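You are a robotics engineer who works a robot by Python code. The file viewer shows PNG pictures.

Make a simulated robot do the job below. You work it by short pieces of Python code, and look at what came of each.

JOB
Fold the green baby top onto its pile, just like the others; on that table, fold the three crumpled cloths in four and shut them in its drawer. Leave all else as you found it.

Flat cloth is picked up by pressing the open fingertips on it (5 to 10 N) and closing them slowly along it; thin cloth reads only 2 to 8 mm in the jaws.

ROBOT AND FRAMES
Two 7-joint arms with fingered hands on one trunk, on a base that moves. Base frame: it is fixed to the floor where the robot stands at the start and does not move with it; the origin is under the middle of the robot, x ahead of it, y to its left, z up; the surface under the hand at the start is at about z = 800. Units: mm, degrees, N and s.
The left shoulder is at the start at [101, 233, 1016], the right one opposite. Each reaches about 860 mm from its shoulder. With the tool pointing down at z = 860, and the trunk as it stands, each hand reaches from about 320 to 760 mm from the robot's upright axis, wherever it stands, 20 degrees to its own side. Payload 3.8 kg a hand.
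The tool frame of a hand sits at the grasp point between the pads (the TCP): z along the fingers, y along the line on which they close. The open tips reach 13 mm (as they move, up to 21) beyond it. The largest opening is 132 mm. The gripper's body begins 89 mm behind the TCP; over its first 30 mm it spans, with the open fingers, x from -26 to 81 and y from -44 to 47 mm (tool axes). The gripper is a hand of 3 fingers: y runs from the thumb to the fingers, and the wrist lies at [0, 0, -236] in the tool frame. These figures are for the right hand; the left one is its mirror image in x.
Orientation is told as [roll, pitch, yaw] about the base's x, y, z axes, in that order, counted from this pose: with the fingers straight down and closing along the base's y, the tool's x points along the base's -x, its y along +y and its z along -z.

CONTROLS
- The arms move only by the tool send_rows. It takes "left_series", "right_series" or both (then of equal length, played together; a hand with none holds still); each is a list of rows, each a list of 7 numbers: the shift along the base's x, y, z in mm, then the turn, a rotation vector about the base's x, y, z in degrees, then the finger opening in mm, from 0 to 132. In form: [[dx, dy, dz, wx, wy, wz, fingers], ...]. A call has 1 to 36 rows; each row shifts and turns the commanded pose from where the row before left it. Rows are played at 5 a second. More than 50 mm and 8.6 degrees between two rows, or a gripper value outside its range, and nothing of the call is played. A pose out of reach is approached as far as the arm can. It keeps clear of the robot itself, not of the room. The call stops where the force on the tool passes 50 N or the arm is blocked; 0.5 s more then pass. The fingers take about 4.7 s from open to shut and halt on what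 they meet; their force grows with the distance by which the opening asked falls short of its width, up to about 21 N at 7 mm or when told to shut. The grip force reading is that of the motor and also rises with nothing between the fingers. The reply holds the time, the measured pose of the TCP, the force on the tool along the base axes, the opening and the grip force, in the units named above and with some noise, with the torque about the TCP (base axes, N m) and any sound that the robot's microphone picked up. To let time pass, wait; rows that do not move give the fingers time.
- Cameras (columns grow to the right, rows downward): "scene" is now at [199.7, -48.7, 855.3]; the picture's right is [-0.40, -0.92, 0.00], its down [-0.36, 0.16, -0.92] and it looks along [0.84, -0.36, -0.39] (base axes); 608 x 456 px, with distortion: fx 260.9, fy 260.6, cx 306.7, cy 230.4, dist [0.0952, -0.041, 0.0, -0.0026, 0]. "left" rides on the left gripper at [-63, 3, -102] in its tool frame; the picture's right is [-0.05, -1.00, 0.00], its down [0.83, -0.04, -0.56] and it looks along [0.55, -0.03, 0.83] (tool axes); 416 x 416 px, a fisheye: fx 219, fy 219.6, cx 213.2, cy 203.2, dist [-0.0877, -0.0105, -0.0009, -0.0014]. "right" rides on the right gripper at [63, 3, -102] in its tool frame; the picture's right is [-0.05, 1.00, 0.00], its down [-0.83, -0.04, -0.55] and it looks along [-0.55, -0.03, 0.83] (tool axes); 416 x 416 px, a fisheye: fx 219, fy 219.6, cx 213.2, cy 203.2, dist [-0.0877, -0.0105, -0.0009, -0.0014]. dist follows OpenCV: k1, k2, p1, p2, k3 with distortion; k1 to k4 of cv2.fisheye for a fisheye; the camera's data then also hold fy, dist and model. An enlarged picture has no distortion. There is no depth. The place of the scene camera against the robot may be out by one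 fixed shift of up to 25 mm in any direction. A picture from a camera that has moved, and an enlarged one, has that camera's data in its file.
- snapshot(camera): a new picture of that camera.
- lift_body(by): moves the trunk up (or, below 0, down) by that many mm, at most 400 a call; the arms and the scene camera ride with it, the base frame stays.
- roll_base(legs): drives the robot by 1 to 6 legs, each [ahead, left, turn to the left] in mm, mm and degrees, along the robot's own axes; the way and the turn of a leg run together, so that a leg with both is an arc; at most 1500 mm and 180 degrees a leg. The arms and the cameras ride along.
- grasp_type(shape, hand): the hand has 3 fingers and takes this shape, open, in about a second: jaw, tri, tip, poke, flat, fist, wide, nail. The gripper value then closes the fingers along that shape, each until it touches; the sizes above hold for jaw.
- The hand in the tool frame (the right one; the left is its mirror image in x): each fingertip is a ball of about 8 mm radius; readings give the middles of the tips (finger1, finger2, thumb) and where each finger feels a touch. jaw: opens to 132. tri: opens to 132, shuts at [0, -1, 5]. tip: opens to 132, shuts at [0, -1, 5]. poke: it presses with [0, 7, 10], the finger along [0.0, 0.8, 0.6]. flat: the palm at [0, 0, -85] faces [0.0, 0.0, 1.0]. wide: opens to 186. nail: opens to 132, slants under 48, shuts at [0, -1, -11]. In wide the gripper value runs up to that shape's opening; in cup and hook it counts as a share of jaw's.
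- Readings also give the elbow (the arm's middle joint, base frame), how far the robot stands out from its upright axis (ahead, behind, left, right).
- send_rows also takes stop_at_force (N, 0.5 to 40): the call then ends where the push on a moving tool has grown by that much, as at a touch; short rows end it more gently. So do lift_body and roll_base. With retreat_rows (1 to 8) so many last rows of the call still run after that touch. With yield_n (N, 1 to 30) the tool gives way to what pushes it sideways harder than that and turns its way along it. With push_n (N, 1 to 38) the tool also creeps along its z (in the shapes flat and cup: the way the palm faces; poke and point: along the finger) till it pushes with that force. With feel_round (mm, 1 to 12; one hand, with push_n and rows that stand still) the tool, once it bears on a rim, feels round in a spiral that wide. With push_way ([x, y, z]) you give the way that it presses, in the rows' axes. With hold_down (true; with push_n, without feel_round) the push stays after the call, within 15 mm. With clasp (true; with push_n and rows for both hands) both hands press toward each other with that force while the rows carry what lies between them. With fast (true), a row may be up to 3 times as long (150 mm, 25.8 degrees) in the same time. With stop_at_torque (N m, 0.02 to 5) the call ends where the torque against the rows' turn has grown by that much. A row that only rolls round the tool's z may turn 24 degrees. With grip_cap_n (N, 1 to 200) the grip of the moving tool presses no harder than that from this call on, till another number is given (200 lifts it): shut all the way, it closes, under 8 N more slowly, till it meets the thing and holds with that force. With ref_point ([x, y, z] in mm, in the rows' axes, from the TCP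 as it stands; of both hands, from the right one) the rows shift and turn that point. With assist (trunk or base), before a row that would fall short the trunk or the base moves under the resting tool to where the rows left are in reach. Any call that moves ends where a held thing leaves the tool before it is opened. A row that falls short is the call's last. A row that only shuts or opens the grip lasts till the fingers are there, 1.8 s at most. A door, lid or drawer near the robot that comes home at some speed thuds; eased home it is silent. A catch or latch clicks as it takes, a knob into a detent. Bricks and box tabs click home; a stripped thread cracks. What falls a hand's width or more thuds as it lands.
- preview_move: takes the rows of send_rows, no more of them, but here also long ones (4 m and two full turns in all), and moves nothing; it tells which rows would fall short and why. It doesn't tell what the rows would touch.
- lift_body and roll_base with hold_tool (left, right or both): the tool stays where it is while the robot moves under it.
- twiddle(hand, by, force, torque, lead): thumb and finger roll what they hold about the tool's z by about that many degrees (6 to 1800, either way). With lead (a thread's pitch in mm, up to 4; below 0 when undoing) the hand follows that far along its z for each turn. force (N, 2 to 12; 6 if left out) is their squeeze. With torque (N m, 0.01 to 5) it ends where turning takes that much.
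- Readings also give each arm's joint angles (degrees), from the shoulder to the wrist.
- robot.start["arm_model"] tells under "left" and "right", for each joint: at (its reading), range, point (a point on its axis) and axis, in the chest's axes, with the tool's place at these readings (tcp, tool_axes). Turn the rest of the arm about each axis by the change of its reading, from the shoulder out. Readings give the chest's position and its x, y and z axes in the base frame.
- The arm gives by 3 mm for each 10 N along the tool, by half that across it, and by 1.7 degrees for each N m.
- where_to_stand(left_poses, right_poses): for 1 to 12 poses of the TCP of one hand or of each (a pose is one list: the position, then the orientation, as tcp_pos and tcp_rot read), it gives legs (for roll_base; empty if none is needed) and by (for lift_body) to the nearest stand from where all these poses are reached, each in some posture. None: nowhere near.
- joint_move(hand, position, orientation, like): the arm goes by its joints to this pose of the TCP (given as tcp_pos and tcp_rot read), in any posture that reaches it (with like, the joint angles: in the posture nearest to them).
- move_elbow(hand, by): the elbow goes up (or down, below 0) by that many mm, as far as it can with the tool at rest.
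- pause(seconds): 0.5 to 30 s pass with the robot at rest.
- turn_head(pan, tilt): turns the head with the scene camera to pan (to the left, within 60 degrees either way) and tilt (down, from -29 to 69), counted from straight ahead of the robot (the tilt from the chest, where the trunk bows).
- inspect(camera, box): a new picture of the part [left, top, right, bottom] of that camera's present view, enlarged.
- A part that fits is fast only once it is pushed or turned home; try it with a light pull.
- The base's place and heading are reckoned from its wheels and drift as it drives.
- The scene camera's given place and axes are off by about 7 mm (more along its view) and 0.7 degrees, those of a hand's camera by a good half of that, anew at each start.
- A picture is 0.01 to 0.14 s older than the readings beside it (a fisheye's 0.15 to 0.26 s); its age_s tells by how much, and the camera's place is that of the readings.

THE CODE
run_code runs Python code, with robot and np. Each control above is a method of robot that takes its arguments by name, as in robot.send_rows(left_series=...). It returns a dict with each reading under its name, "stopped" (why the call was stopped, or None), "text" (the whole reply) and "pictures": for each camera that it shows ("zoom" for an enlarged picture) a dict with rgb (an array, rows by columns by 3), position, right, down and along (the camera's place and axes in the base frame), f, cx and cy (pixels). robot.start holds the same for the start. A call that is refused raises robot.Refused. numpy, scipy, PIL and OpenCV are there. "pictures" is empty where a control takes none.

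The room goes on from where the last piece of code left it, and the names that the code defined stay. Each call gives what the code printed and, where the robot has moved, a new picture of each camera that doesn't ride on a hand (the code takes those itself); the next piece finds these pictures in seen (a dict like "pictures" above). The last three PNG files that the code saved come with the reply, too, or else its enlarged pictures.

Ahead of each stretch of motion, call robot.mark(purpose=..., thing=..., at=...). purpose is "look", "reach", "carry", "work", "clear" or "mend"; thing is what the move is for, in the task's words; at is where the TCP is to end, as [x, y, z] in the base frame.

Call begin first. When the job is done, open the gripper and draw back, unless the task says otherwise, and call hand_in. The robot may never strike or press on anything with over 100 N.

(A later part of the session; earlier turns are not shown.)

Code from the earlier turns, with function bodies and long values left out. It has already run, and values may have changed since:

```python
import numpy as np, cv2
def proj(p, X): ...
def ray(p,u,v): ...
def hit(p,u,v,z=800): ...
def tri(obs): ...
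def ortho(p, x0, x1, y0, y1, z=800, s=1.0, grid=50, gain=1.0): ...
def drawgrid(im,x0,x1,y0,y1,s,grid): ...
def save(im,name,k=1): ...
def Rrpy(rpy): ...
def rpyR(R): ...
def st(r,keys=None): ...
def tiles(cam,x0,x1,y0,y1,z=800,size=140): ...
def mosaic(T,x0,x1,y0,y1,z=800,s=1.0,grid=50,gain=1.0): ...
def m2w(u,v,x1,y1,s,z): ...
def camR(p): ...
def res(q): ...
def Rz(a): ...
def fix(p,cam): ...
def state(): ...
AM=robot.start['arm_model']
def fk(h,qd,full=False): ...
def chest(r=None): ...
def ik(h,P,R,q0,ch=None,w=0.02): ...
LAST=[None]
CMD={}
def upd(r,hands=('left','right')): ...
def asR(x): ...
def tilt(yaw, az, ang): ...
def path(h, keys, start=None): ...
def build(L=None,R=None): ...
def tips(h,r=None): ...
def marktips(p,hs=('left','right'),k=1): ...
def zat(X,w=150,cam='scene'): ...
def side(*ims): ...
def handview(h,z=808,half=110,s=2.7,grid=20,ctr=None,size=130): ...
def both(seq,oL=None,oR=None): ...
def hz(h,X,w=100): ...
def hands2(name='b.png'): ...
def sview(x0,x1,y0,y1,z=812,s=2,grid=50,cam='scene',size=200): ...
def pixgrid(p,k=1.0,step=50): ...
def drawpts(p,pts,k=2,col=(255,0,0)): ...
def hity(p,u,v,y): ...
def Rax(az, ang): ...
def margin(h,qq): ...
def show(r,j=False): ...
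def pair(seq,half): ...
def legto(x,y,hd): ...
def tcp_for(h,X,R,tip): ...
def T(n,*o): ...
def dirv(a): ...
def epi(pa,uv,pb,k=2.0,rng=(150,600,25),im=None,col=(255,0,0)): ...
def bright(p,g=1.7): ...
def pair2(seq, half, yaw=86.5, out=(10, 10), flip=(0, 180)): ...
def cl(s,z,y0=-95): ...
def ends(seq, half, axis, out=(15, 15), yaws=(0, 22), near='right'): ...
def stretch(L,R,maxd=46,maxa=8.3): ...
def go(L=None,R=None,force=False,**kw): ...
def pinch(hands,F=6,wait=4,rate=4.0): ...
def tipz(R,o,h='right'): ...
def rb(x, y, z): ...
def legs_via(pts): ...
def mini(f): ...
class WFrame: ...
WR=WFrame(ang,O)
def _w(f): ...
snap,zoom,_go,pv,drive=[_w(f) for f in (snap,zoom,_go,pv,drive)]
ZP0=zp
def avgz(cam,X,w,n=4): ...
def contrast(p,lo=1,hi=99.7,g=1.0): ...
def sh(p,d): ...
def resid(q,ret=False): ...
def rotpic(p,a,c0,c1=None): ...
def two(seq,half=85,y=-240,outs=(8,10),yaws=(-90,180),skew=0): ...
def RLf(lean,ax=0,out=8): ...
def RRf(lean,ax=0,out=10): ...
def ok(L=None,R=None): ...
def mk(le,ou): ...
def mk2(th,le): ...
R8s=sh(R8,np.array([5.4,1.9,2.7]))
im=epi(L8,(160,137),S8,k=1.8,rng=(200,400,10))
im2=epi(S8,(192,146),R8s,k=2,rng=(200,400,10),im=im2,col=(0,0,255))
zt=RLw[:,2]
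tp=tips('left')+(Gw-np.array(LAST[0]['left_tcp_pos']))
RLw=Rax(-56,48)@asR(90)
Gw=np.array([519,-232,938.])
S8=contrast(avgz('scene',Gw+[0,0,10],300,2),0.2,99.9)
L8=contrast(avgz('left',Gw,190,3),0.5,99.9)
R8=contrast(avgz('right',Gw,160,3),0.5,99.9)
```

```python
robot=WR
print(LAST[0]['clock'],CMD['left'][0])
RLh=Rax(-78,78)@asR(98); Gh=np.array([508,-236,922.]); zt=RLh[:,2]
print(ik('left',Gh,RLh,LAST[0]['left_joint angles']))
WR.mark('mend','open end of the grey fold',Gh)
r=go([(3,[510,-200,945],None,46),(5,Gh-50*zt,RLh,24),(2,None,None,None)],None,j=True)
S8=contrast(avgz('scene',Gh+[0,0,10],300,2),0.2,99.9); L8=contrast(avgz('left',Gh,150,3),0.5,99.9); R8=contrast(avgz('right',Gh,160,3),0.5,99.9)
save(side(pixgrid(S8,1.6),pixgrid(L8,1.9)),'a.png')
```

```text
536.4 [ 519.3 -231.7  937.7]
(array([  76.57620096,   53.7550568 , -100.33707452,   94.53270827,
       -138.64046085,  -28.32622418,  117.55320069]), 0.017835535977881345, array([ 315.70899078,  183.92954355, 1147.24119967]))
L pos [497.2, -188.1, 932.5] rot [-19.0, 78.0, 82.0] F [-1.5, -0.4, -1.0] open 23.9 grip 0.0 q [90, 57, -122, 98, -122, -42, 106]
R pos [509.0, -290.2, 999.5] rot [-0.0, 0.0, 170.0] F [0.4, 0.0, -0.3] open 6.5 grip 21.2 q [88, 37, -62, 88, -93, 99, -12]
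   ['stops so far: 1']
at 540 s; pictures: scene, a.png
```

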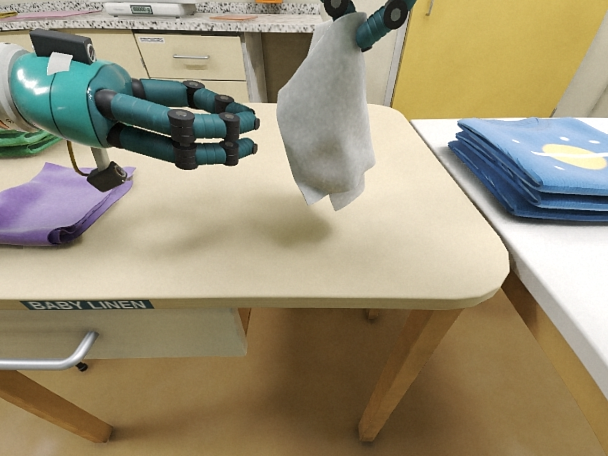

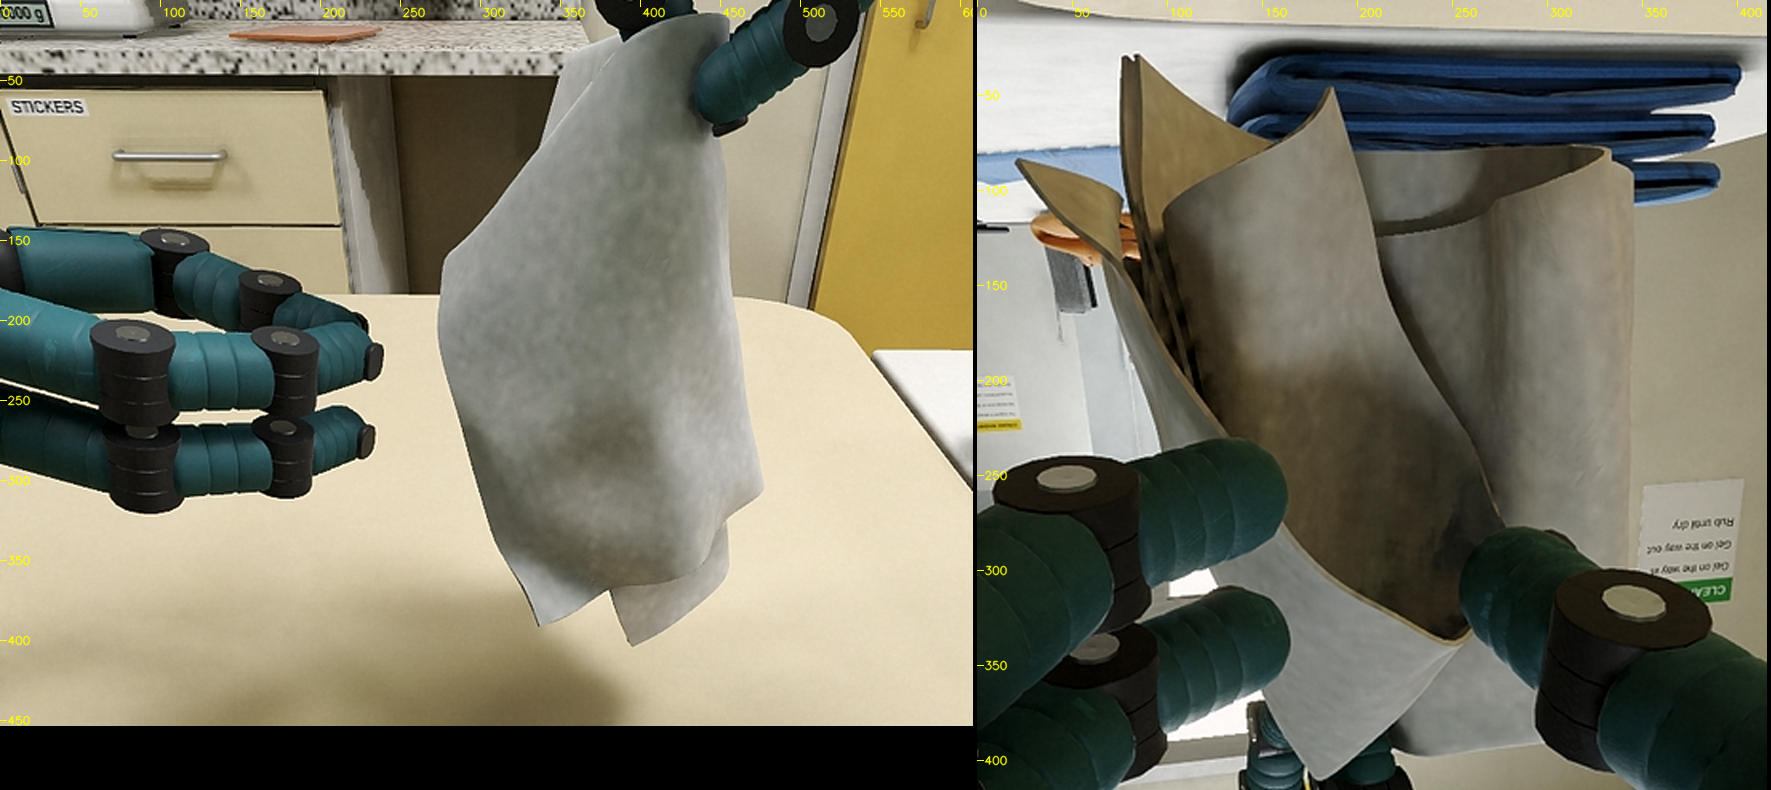

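```python
robot=WR
def trace(pa,uvs,pb,poly,rng=(80,300)):
    poly=np.array(poly,float); t=np.linspace(0,1,40)[:,None]
    dense=np.vstack([poly[i]*(1-t)+poly[i+1]*t for i in range(len(poly)-1)]); out=[]
    for uv in uvs:
        D=ray(pa,*uv); ds=np.arange(*rng,0.5); best=None
        for d in ds:
            X=pa['position']+d*D; e=np.linalg.norm(dense-proj(pb,X),axis=1).min()
            if best is None or e<best[0]: best=(e,X)
        out.append(best[1])
    return np.array(out)
Hm=trace(L8,[(21,85),(75,140),(102,182),(128,220),(160,272),(180,298),(215,324),(250,337)],S8,[(337,391),(327,365),(310,335),(293,280),(280,235),(274,200),(277,165),(290,153)])
s_=np.r_[0,np.cumsum(np.linalg.norm(np.diff(Hm,axis=0),axis=1))]
for X,q in zip(Hm,s_): print(X.round(1),round(q,1),'from grip',np.linalg.norm(X-np.array([514,-288,1000])).round(1))
P=np.array(LAST[0]['left_tcp_pos']); RLm=Rrpy(LAST[0]['left_tcp_rot']); print(((Hm-P)@RLm).round(1))
```

```text
[ 452.9 -252.3  875.1] 0.0 from grip 143.6
[ 467.6 -242.6  891. ] 23.8 from grip 126.8
[ 474.6 -237.   903.2] 38.9 from grip 116.3
[ 481.4 -232.8  914.4] 52.6 from grip 106.9
[ 489.9 -227.8  930.3] 71.4 from grip 95.2
[ 495.7 -225.9  938.8] 81.8 from grip 89.1
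[ 506.8 -224.6  948.3] 96.5 from grip 82.1
[ 519.8 -228.1  955.5] 111.8 from grip 74.9
[[-41.   59.4  64.7]
 [-27.9  42.   54.9]
 [-17.5  33.4  48.4]
 [ -7.6  25.1  43.5]
 [  6.6  14.7  37.1]
 [ 14.3   8.1  34.7]
 [ 23.   -3.7  33.7]
 [ 30.3 -16.4  38.1]]
at 540 s; pictures: none, as the robot has not moved
```

```python
robot=WR
RLh=Rax(-95,72)@asR(85); Gh=np.array([519,-246,950.]); zt=RLh[:,2]
WR.mark('mend','open end of the grey fold',Gh)
r=go([(6,Gh-42*zt,RLh,60),(4,Gh,RLh,60),(1,None,None,None)],None,j=True)
S8=contrast(avgz('scene',Gh+[0,0,10],300,2),0.2,99.9); L8=contrast(avgz('left',Gh,200,3),0.5,99.9); R8=contrast(avgz('right',Gh,160,3),0.5,99.9)
save(side(S8,L8,R8),'a.png',1.35)
```

```text
L pos [519.5, -246.4, 949.7] rot [1.0, 72.0, 86.0] F [-1.5, 0.0, -0.7] open 58.9 grip 0.1 q [102, 41, -130, 80, -135, -53, 132]
R pos [509.1, -290.2, 999.3] rot [-0.0, 0.0, 170.0] F [0.1, 0.1, -0.2] open 6.5 grip 21.6 q [88, 37, -62, 88, -93, 98, -12]
   ['stops so far: 1']
at 543 s; pictures: scene, a.png
```

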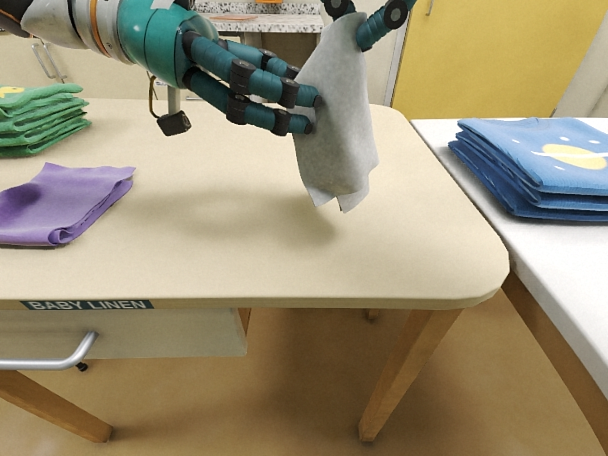

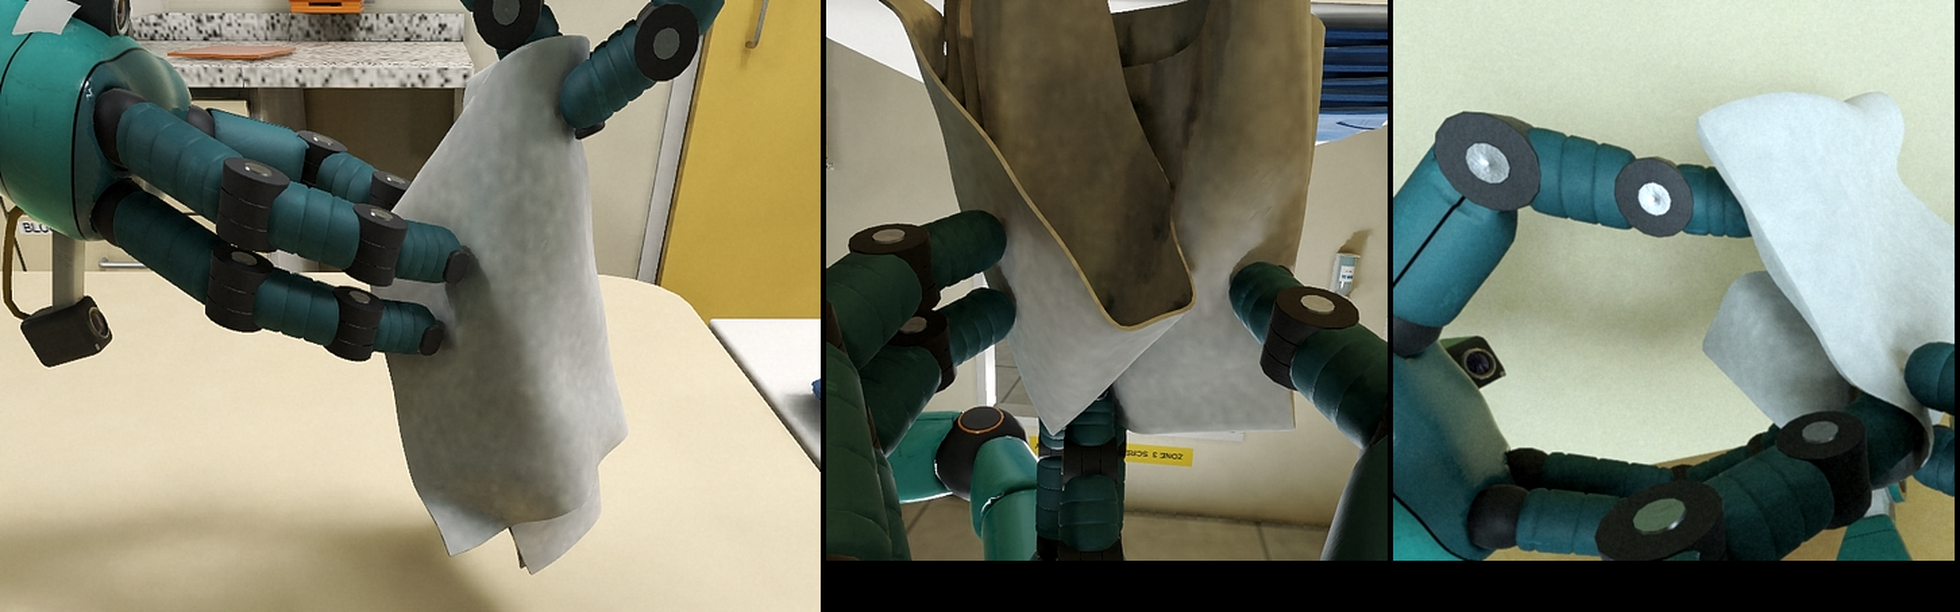

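```python
robot=WR
r=go([(12,Gh+[-2,0,2],RLh,0),(2,None,None,0)],None)
S8=contrast(avgz('scene',Gh+[0,0,10],300,2),0.2,99.9); L8=contrast(avgz('left',Gh,200,3),0.5,99.9); R8=contrast(avgz('right',Gh,160,3),0.5,99.9)
save(side(S8,L8,R8),'a.png',1.35)
```

```text
L pos [517.3, -246.2, 951.9] rot [1.0, 72.0, 86.0] F [-1.5, -0.2, -1.0] open 6.3 grip 21.2 
R pos [509.1, -290.2, 999.3] rot [-0.0, 0.0, 170.0] F [0.3, -0.1, -0.2] open 6.5 grip 20.9 
   ['stops so far: 1']
at 548 s; pictures: scene, a.png
```

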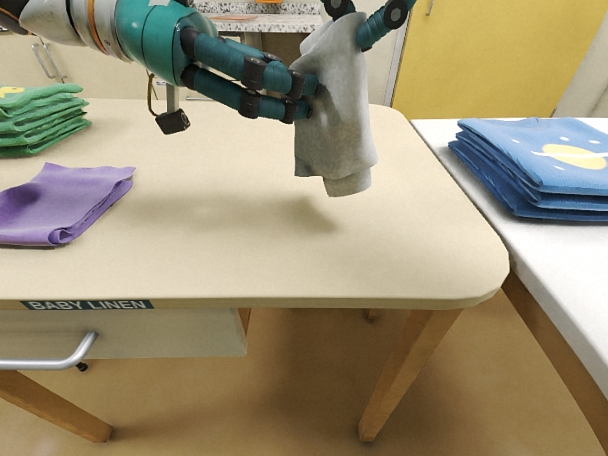

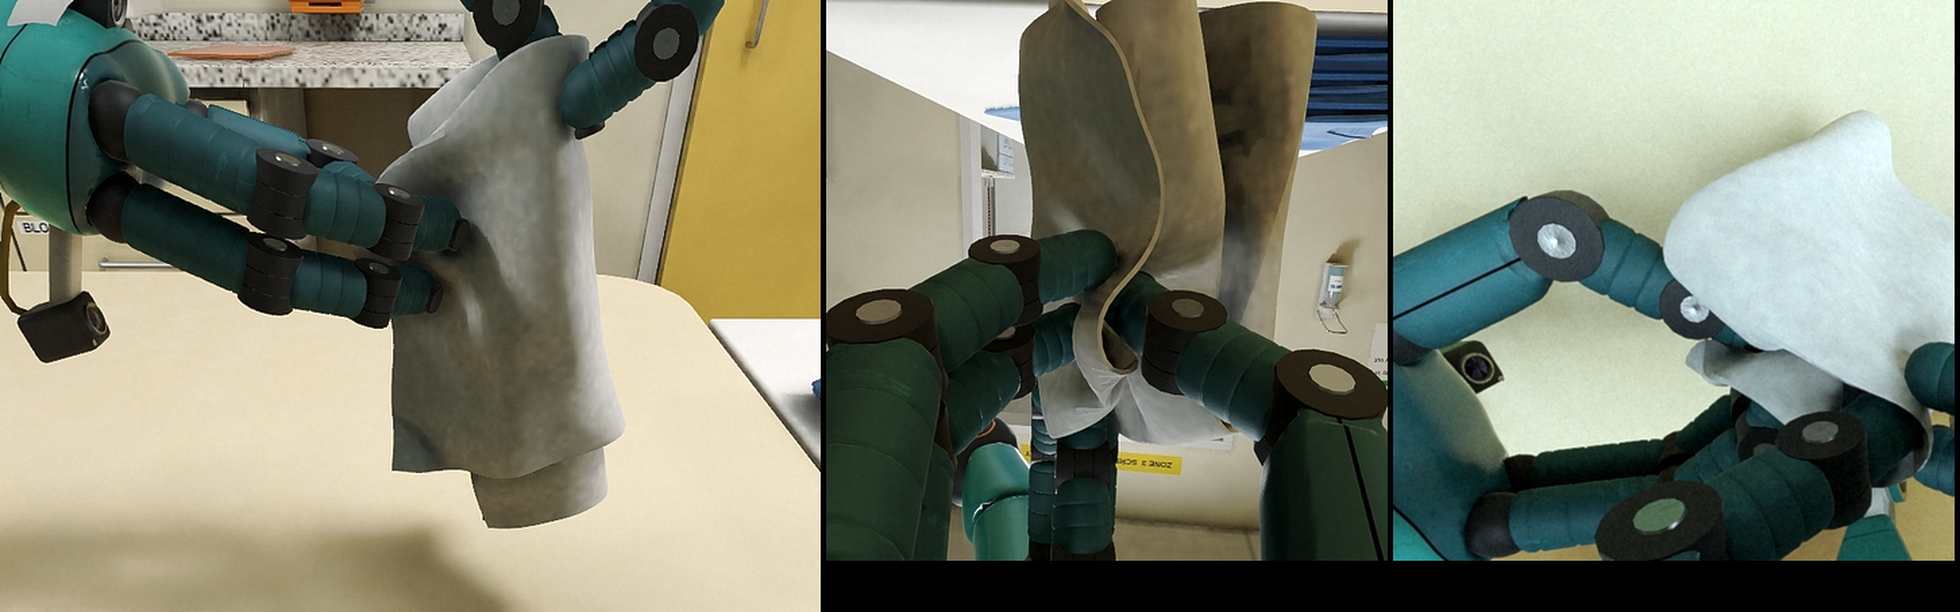

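```python
robot=WR
RL2=Rax(-88,40)@asR(90); RR2=Rax(90,10)@asR(95)
kL=[(10,[495,-224,988],RL2,0),(2,None,None,None)]; kR=[(10,[490,-290,1000],RR2,0),(2,None,None,None)]
print(ok(kL,kR))
WR.mark('work','straighten the second fold of the grey cloth',[495,-224,988])
r=go(kL,kR,j=True)
X0=np.array([492,-290,945.])
S8=contrast(avgz('scene',X0,380,2),0.2,99.9); L8=contrast(avgz('left',X0,220,3),0.5,99.9); R8=contrast(avgz('right',X0,240,3),0.5,99.9)
save(side(S8,L8,R8),'a.png',1.35)
```

```text
(True, 'every row is in reach')
L pos [493.8, -224.3, 988.4] rot [-2.0, 40.0, 89.0] F [-0.8, -0.5, -0.9] open 4.9 grip 20.8 q [132, 38, -147, 100, -142, -31, 152]
R pos [489.6, -289.6, 1000.2] rot [-1.0, -10.0, 95.0] F [0.2, 1.0, 0.0] open 4.8 grip 20.7 q [81, 42, -55, 97, -92, 94, 65]
   ['stops so far: 1']
at 551 s; pictures: scene, a.png
```

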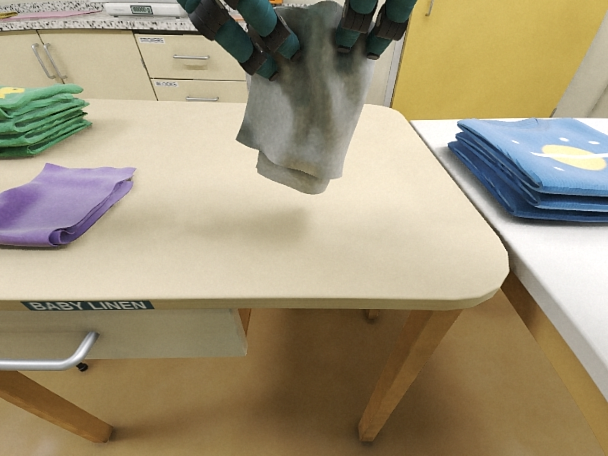

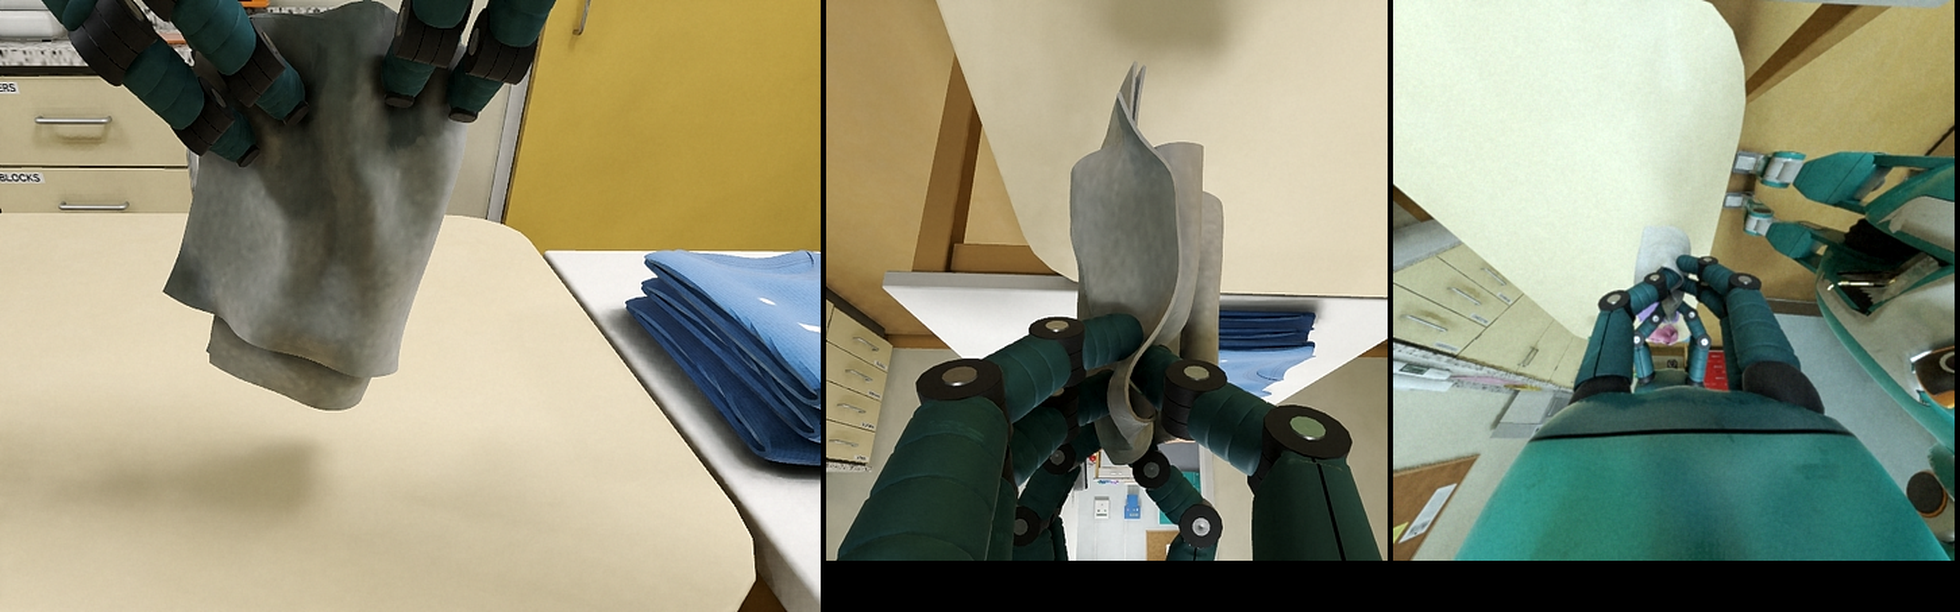

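```python
robot=WR
R8=contrast(avgz('right',[500,-310,950],120,4),0.5,99.9); L8=contrast(avgz('left',[510,-290,930],110,3),0.5,99.9)
save(side(pixgrid(R8,2),pixgrid(L8,2)),'a.png'); save(pixgrid(S8,1.6),'b.png')
```

```text
at 551 s; pictures: a.png, b.png
```

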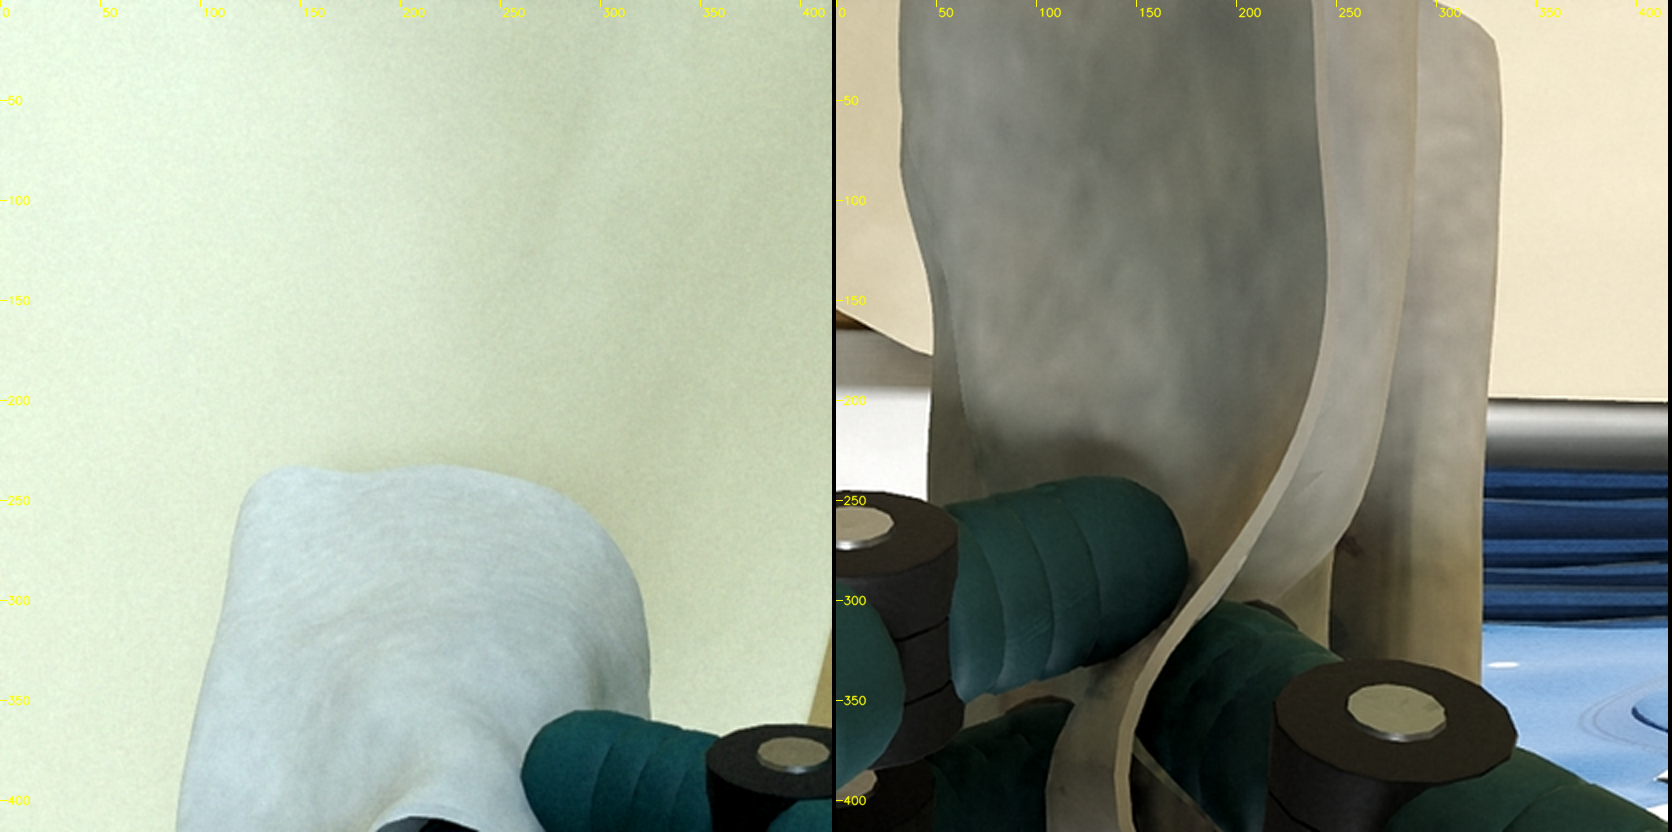

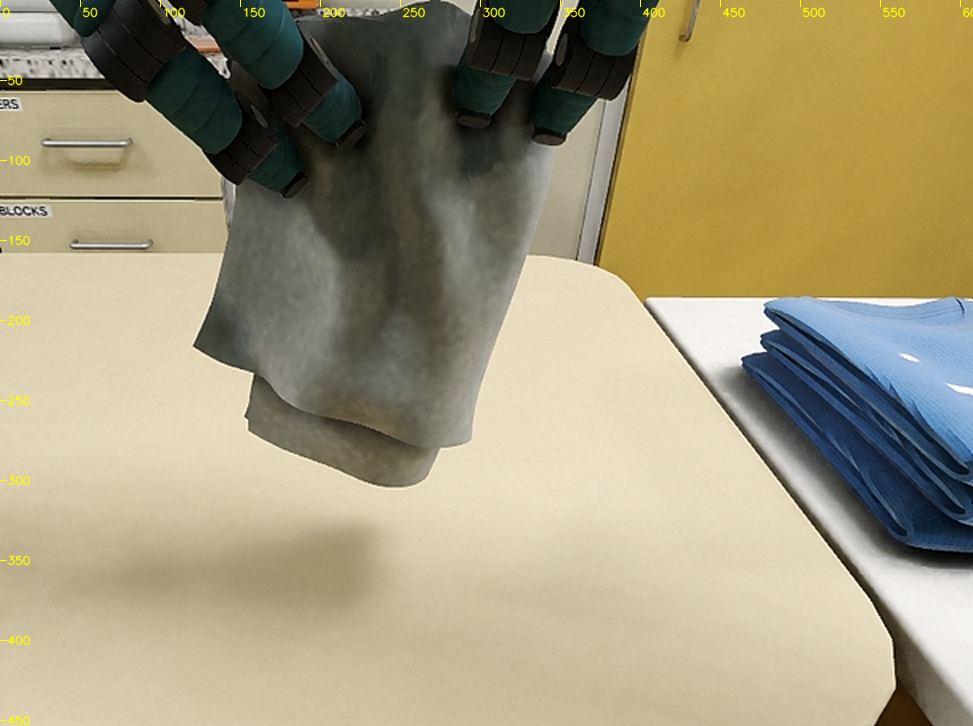

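```python
robot=WR
def pk(seq,outL=34,outR=10,sep=66,dz=-9,yawR=92):
    kL=[];kR=[]
    for n,x,y,z,lean in seq:
        kL.append((n,[x+5,y+sep,z+dz*max(0.2,min(1,(z-830)/100))],Rax(0,lean)@Rax(-90,outL)@asR(90),0)); kR.append((n,[x,y,z],Rax(0,lean)@Rax(90,outR)@asR(yawR),0))
    return kL,kR
seq=[(7,600,-375,965,18),(3,598,-380,938,22),(4,545,-382,900,28),(4,495,-384,855,34),(3,468,-385,832,36),(2,468,-385,832,36)]
for oL in (34,28,22):
    print(oL,ok(*pk(seq,oL)))
print(LAST[0]['left_joint angles'],AM['left']['range'])
```

```text
34 (True, 'every row is in reach')
28 (True, 'every row is in reach')
22 (False, 'left hand would fall short: row 5, 6 (row 5: joint 3, 7 at its end (1 is at the shoulder); short by 7.0 mm and 2.0 degrees; another posture of the arm reaches the last pose; with assist the robot looks for a place from which the rows are in reach)')
[132.2, 37.5, -146.8, 99.9, -141.6, -31.4, 152.1] [[-66.0, 170.0], [-23.0, 147.0], [-147.0, 147.0], [2.0, 144.0], [-164.0, 164.0], [-115.0, 115.0], [-172.0, 172.0]]
at 551 s; pictures: scene
```

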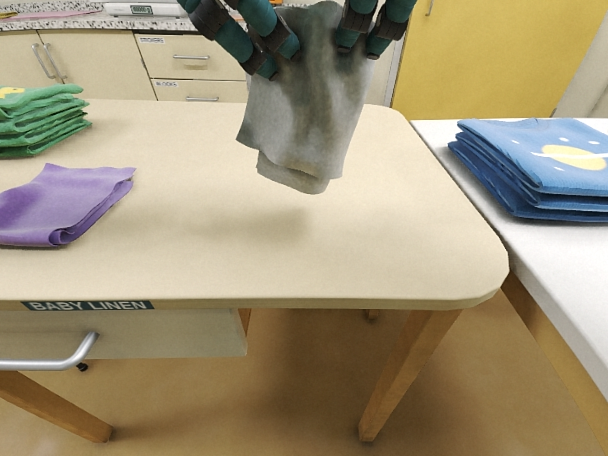

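```python
robot=WR
WR.mark('carry','grey cloth folded in four, to the table',[468,-385,832])
r=go(*pk(seq,32),j=True)
save(zat([510,-380,815],260)['rgb'],'b.png',1.8); save(side(contrast(avgz('left',[510,-380,815],220,2)),contrast(avgz('right',[510,-380,815],260,3))),'a.png',1.8)
```

```text
L pos [473.6, -318.8, 829.8] rot [-40.0, 25.0, 70.0] F [-0.6, 0.3, -1.3] open 4.8 grip 21.1 q [85, 32, -103, 108, -164, 44, 124]
R pos [468.8, -385.0, 831.8] rot [-36.0, -7.0, 97.0] F [-0.0, 0.1, 0.1] open 4.8 grip 20.6 q [47, 57, -64, 127, -155, 70, 79]
   ['stops so far: 1']
at 556 s; pictures: scene, b.png, a.png
```

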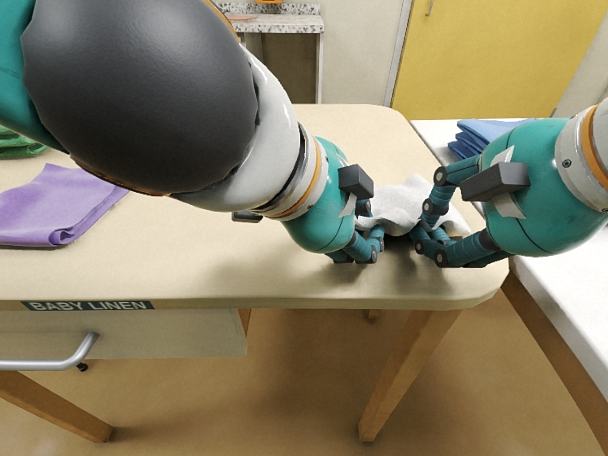

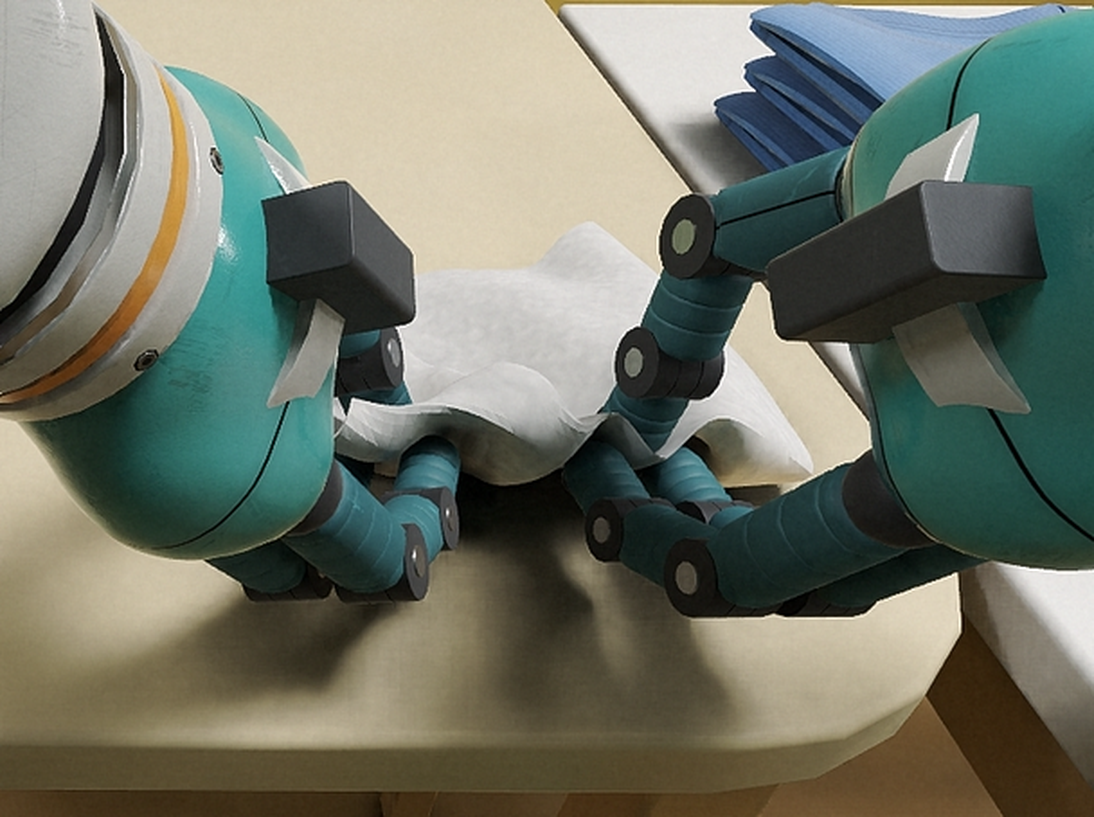

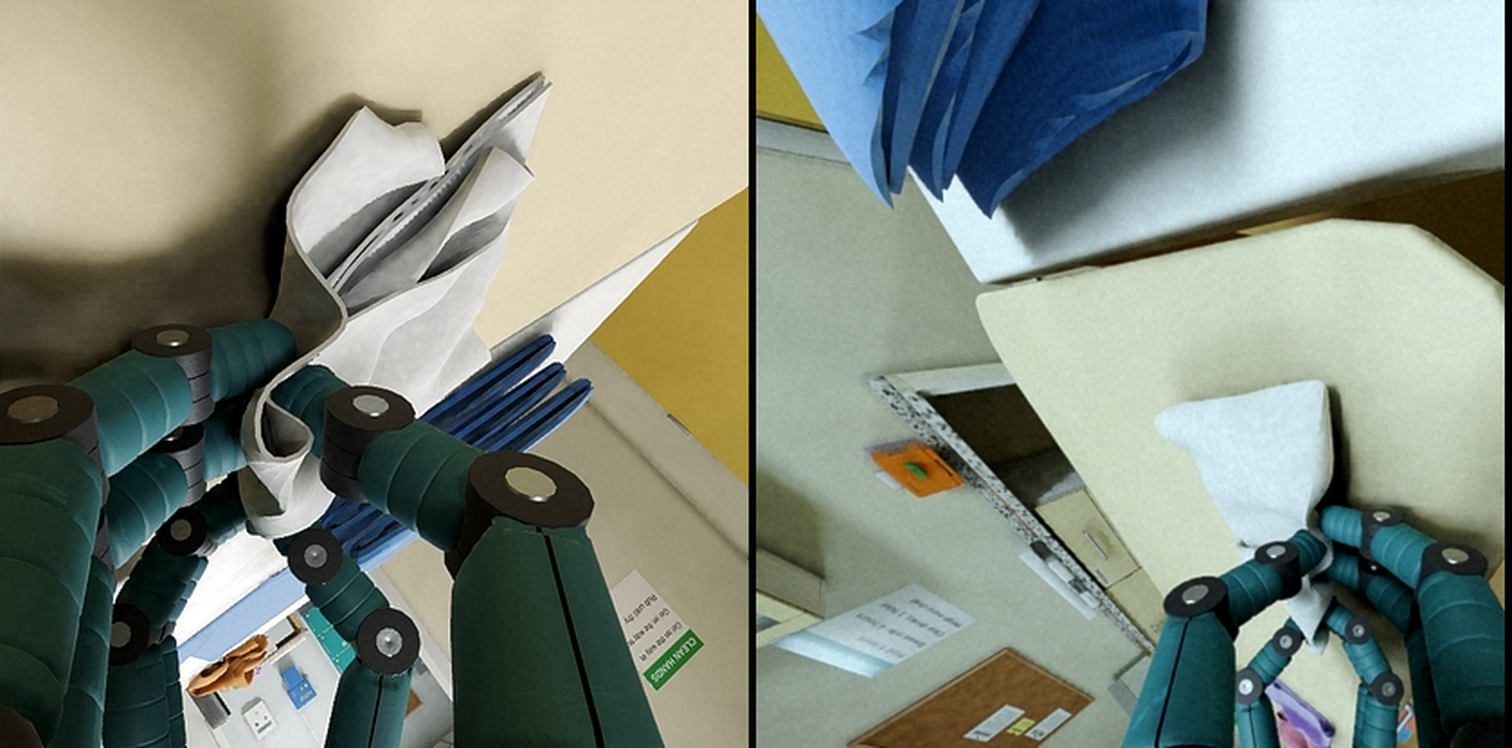

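```python
robot=WR
RLe=CMD['left'][1]; RRe=CMD['right'][1]; pL=CMD['left'][0].copy(); pR=CMD['right'][0].copy()
kL=[(3,pL+[-4,2,2],RLe,22),(3,pL+[-30,22,24],Rax(0,30)@Rax(-90,30)@asR(90),30),(6,[430,-190,960],Rax(0,10)@Rax(-90,15)@asR(80),30)]
kR=[(3,pR+[-4,0,2],RRe,22),(3,pR+[-34,-6,28],Rax(0,30)@Rax(90,10)@asR(92),30),(6,[420,-420,960],Rax(0,8)@Rax(90,5)@asR(92),30)]
print(ok(kL,kR))
WR.mark('clear','grey cloth folded in four',[420,-420,960])
r=go(kL,kR,j=True)
save(zat([510,-380,815],220)['rgb'],'b.png',1.8); save(side(handview('right',z=810,half=120,s=3,ctr=np.array([520,-380,0])),contrast(avgz('left',[520,-370,810],110,2))),'a.png')
```

```text
(True, 'every row is in reach')
L pos [430.1, -190.0, 959.5] rot [-13.0, 13.0, 77.0] F [-0.7, 0.2, -0.5] open 30.0 grip 0.0 q [120, 51, -114, 120, -87, 39, 77]
R pos [419.7, -420.0, 959.3] rot [-8.0, -5.0, 93.0] F [0.8, 0.3, 0.2] open 28.9 grip 0.1 q [66, 66, -52, 126, -98, 89, 70]
   ['stops so far: 1']
at 559 s; pictures: scene, b.png, a.png
```

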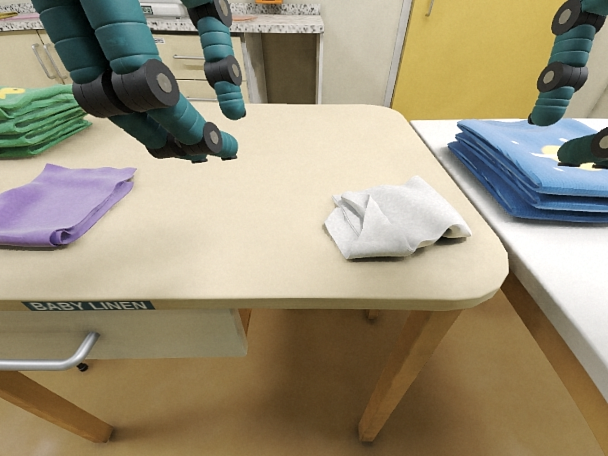

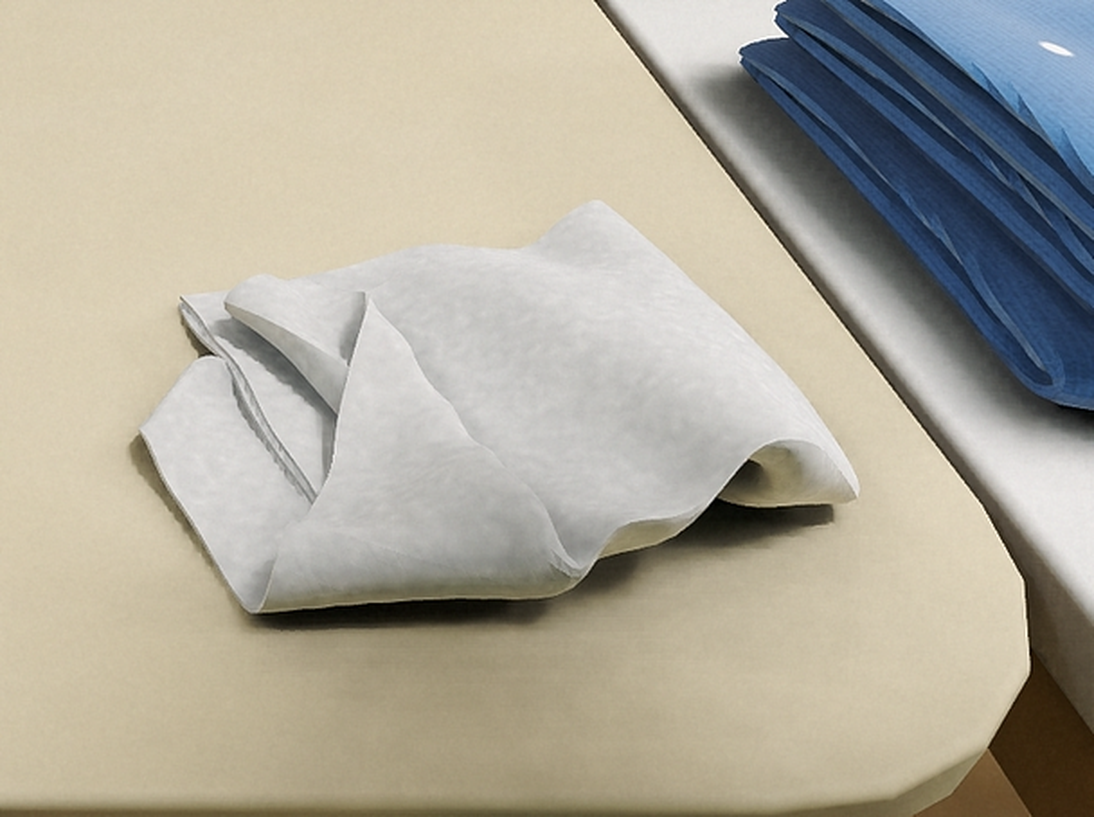

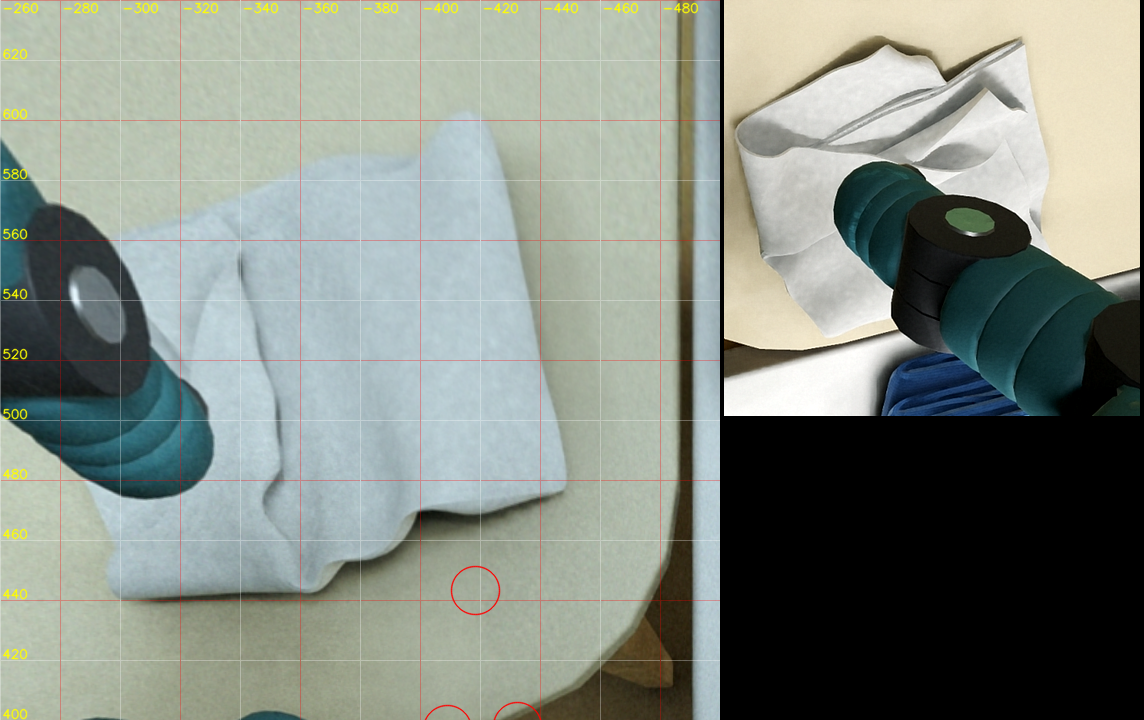

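```python
robot=WR
WR.mark('reach','pink cloth',[440,170,960])
r=drive([legto(40,120,0)])
X0=[560,300,820]
K1=contrast(avgz('scene',X0,260,2),0.2,99.9); K2=contrast(avgz('left',X0,200,3),0.2,99.9); K3=contrast(avgz('right',X0,90,4),0.2,99.9)
save(pixgrid(K1,1.9),'a.png'); save(side(pixgrid(K2,2),pixgrid(K3,2)),'b.png')
```

```text
L pos [442.2, 157.4, 959.9] rot [-13.0, 13.0, 77.0] F [-0.9, 0.5, -0.5] open 30.0 grip 0.1 
R pos [430.0, -72.7, 959.4] rot [-8.0, -5.0, 93.0] F [0.0, 0.4, 0.3] open 28.9 grip 0.0 
   ['stops so far: 1']
base [41.5, 114.0, -0.2] [460.0, 280.0, 420.0, 550.0]
at 563 s; pictures: scene, a.png, b.png
```

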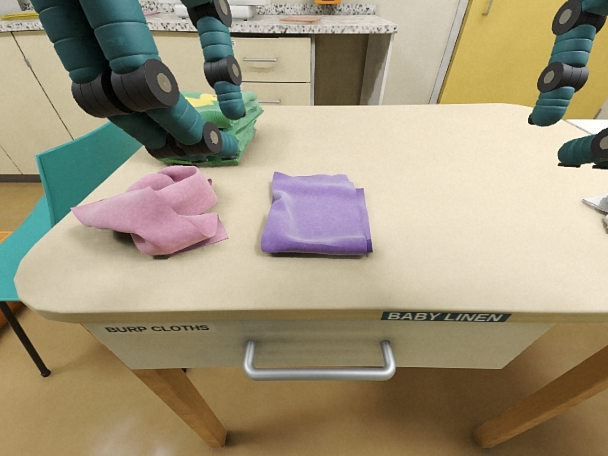

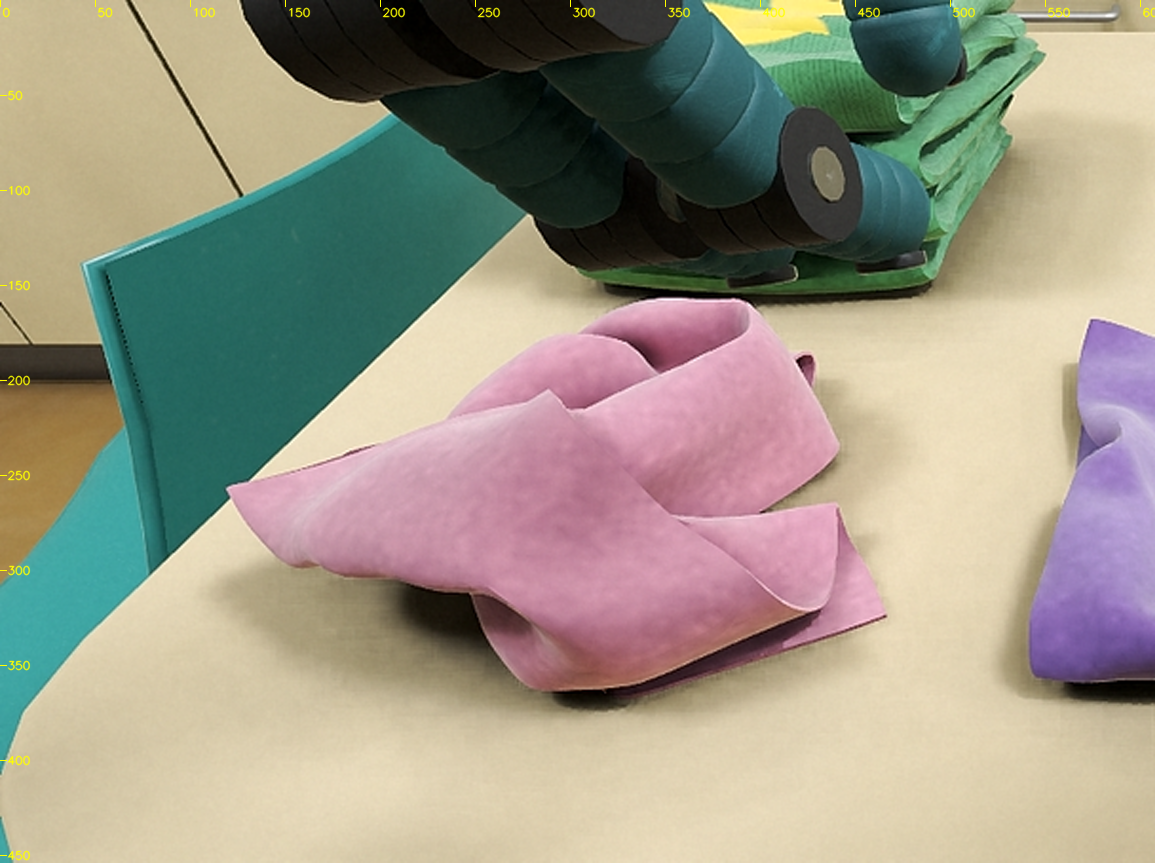

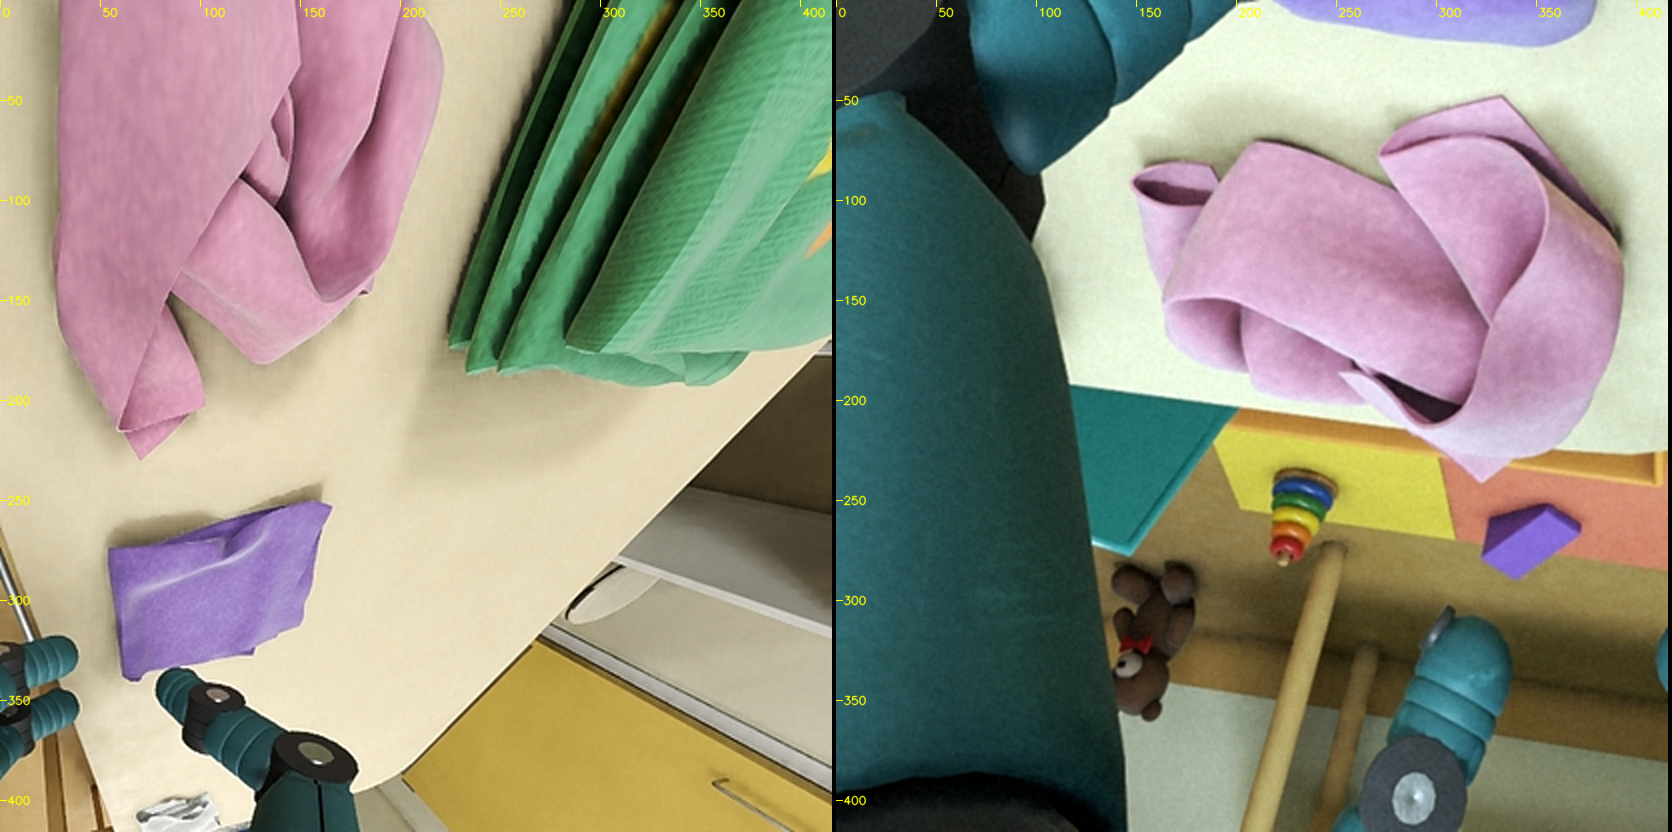

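```python
robot=WR
K3s=sh(K3,np.array([5.4,1.9,2.7]))
P2=T('tip',(K1,120,257),(K3s,322,240)); T('P1',(K1,466,324),(K3s,333,47)); T('loop',(K1,289,206),(K3s,252,186)); T('P1 l',(K1,466,324),(K2,70,229))
K4=contrast(avgz('scene',P2+[0,-20,0],110,3),0.2,99.9); K5=contrast(avgz('right',P2+[0,-20,0],45,5),0.2,99.9)
save(side(pixgrid(K4,1.7),pixgrid(K5,1.8)),'a.png'); save(side(ZP0['rgb'],contrast(snap('left'))),'b.png',1.6)
```

```text
tip [512.4 362.4 834.2] [1.1, 1.1]
P1 [498.5 191.1 801.5] [0.8, 0.8]
loop [550.9 291.5 839. ] [1.9, 1.9]
P1 l [494.  190.5 805.8] [1.0, 1.0]
at 563 s; pictures: a.png, b.png
```

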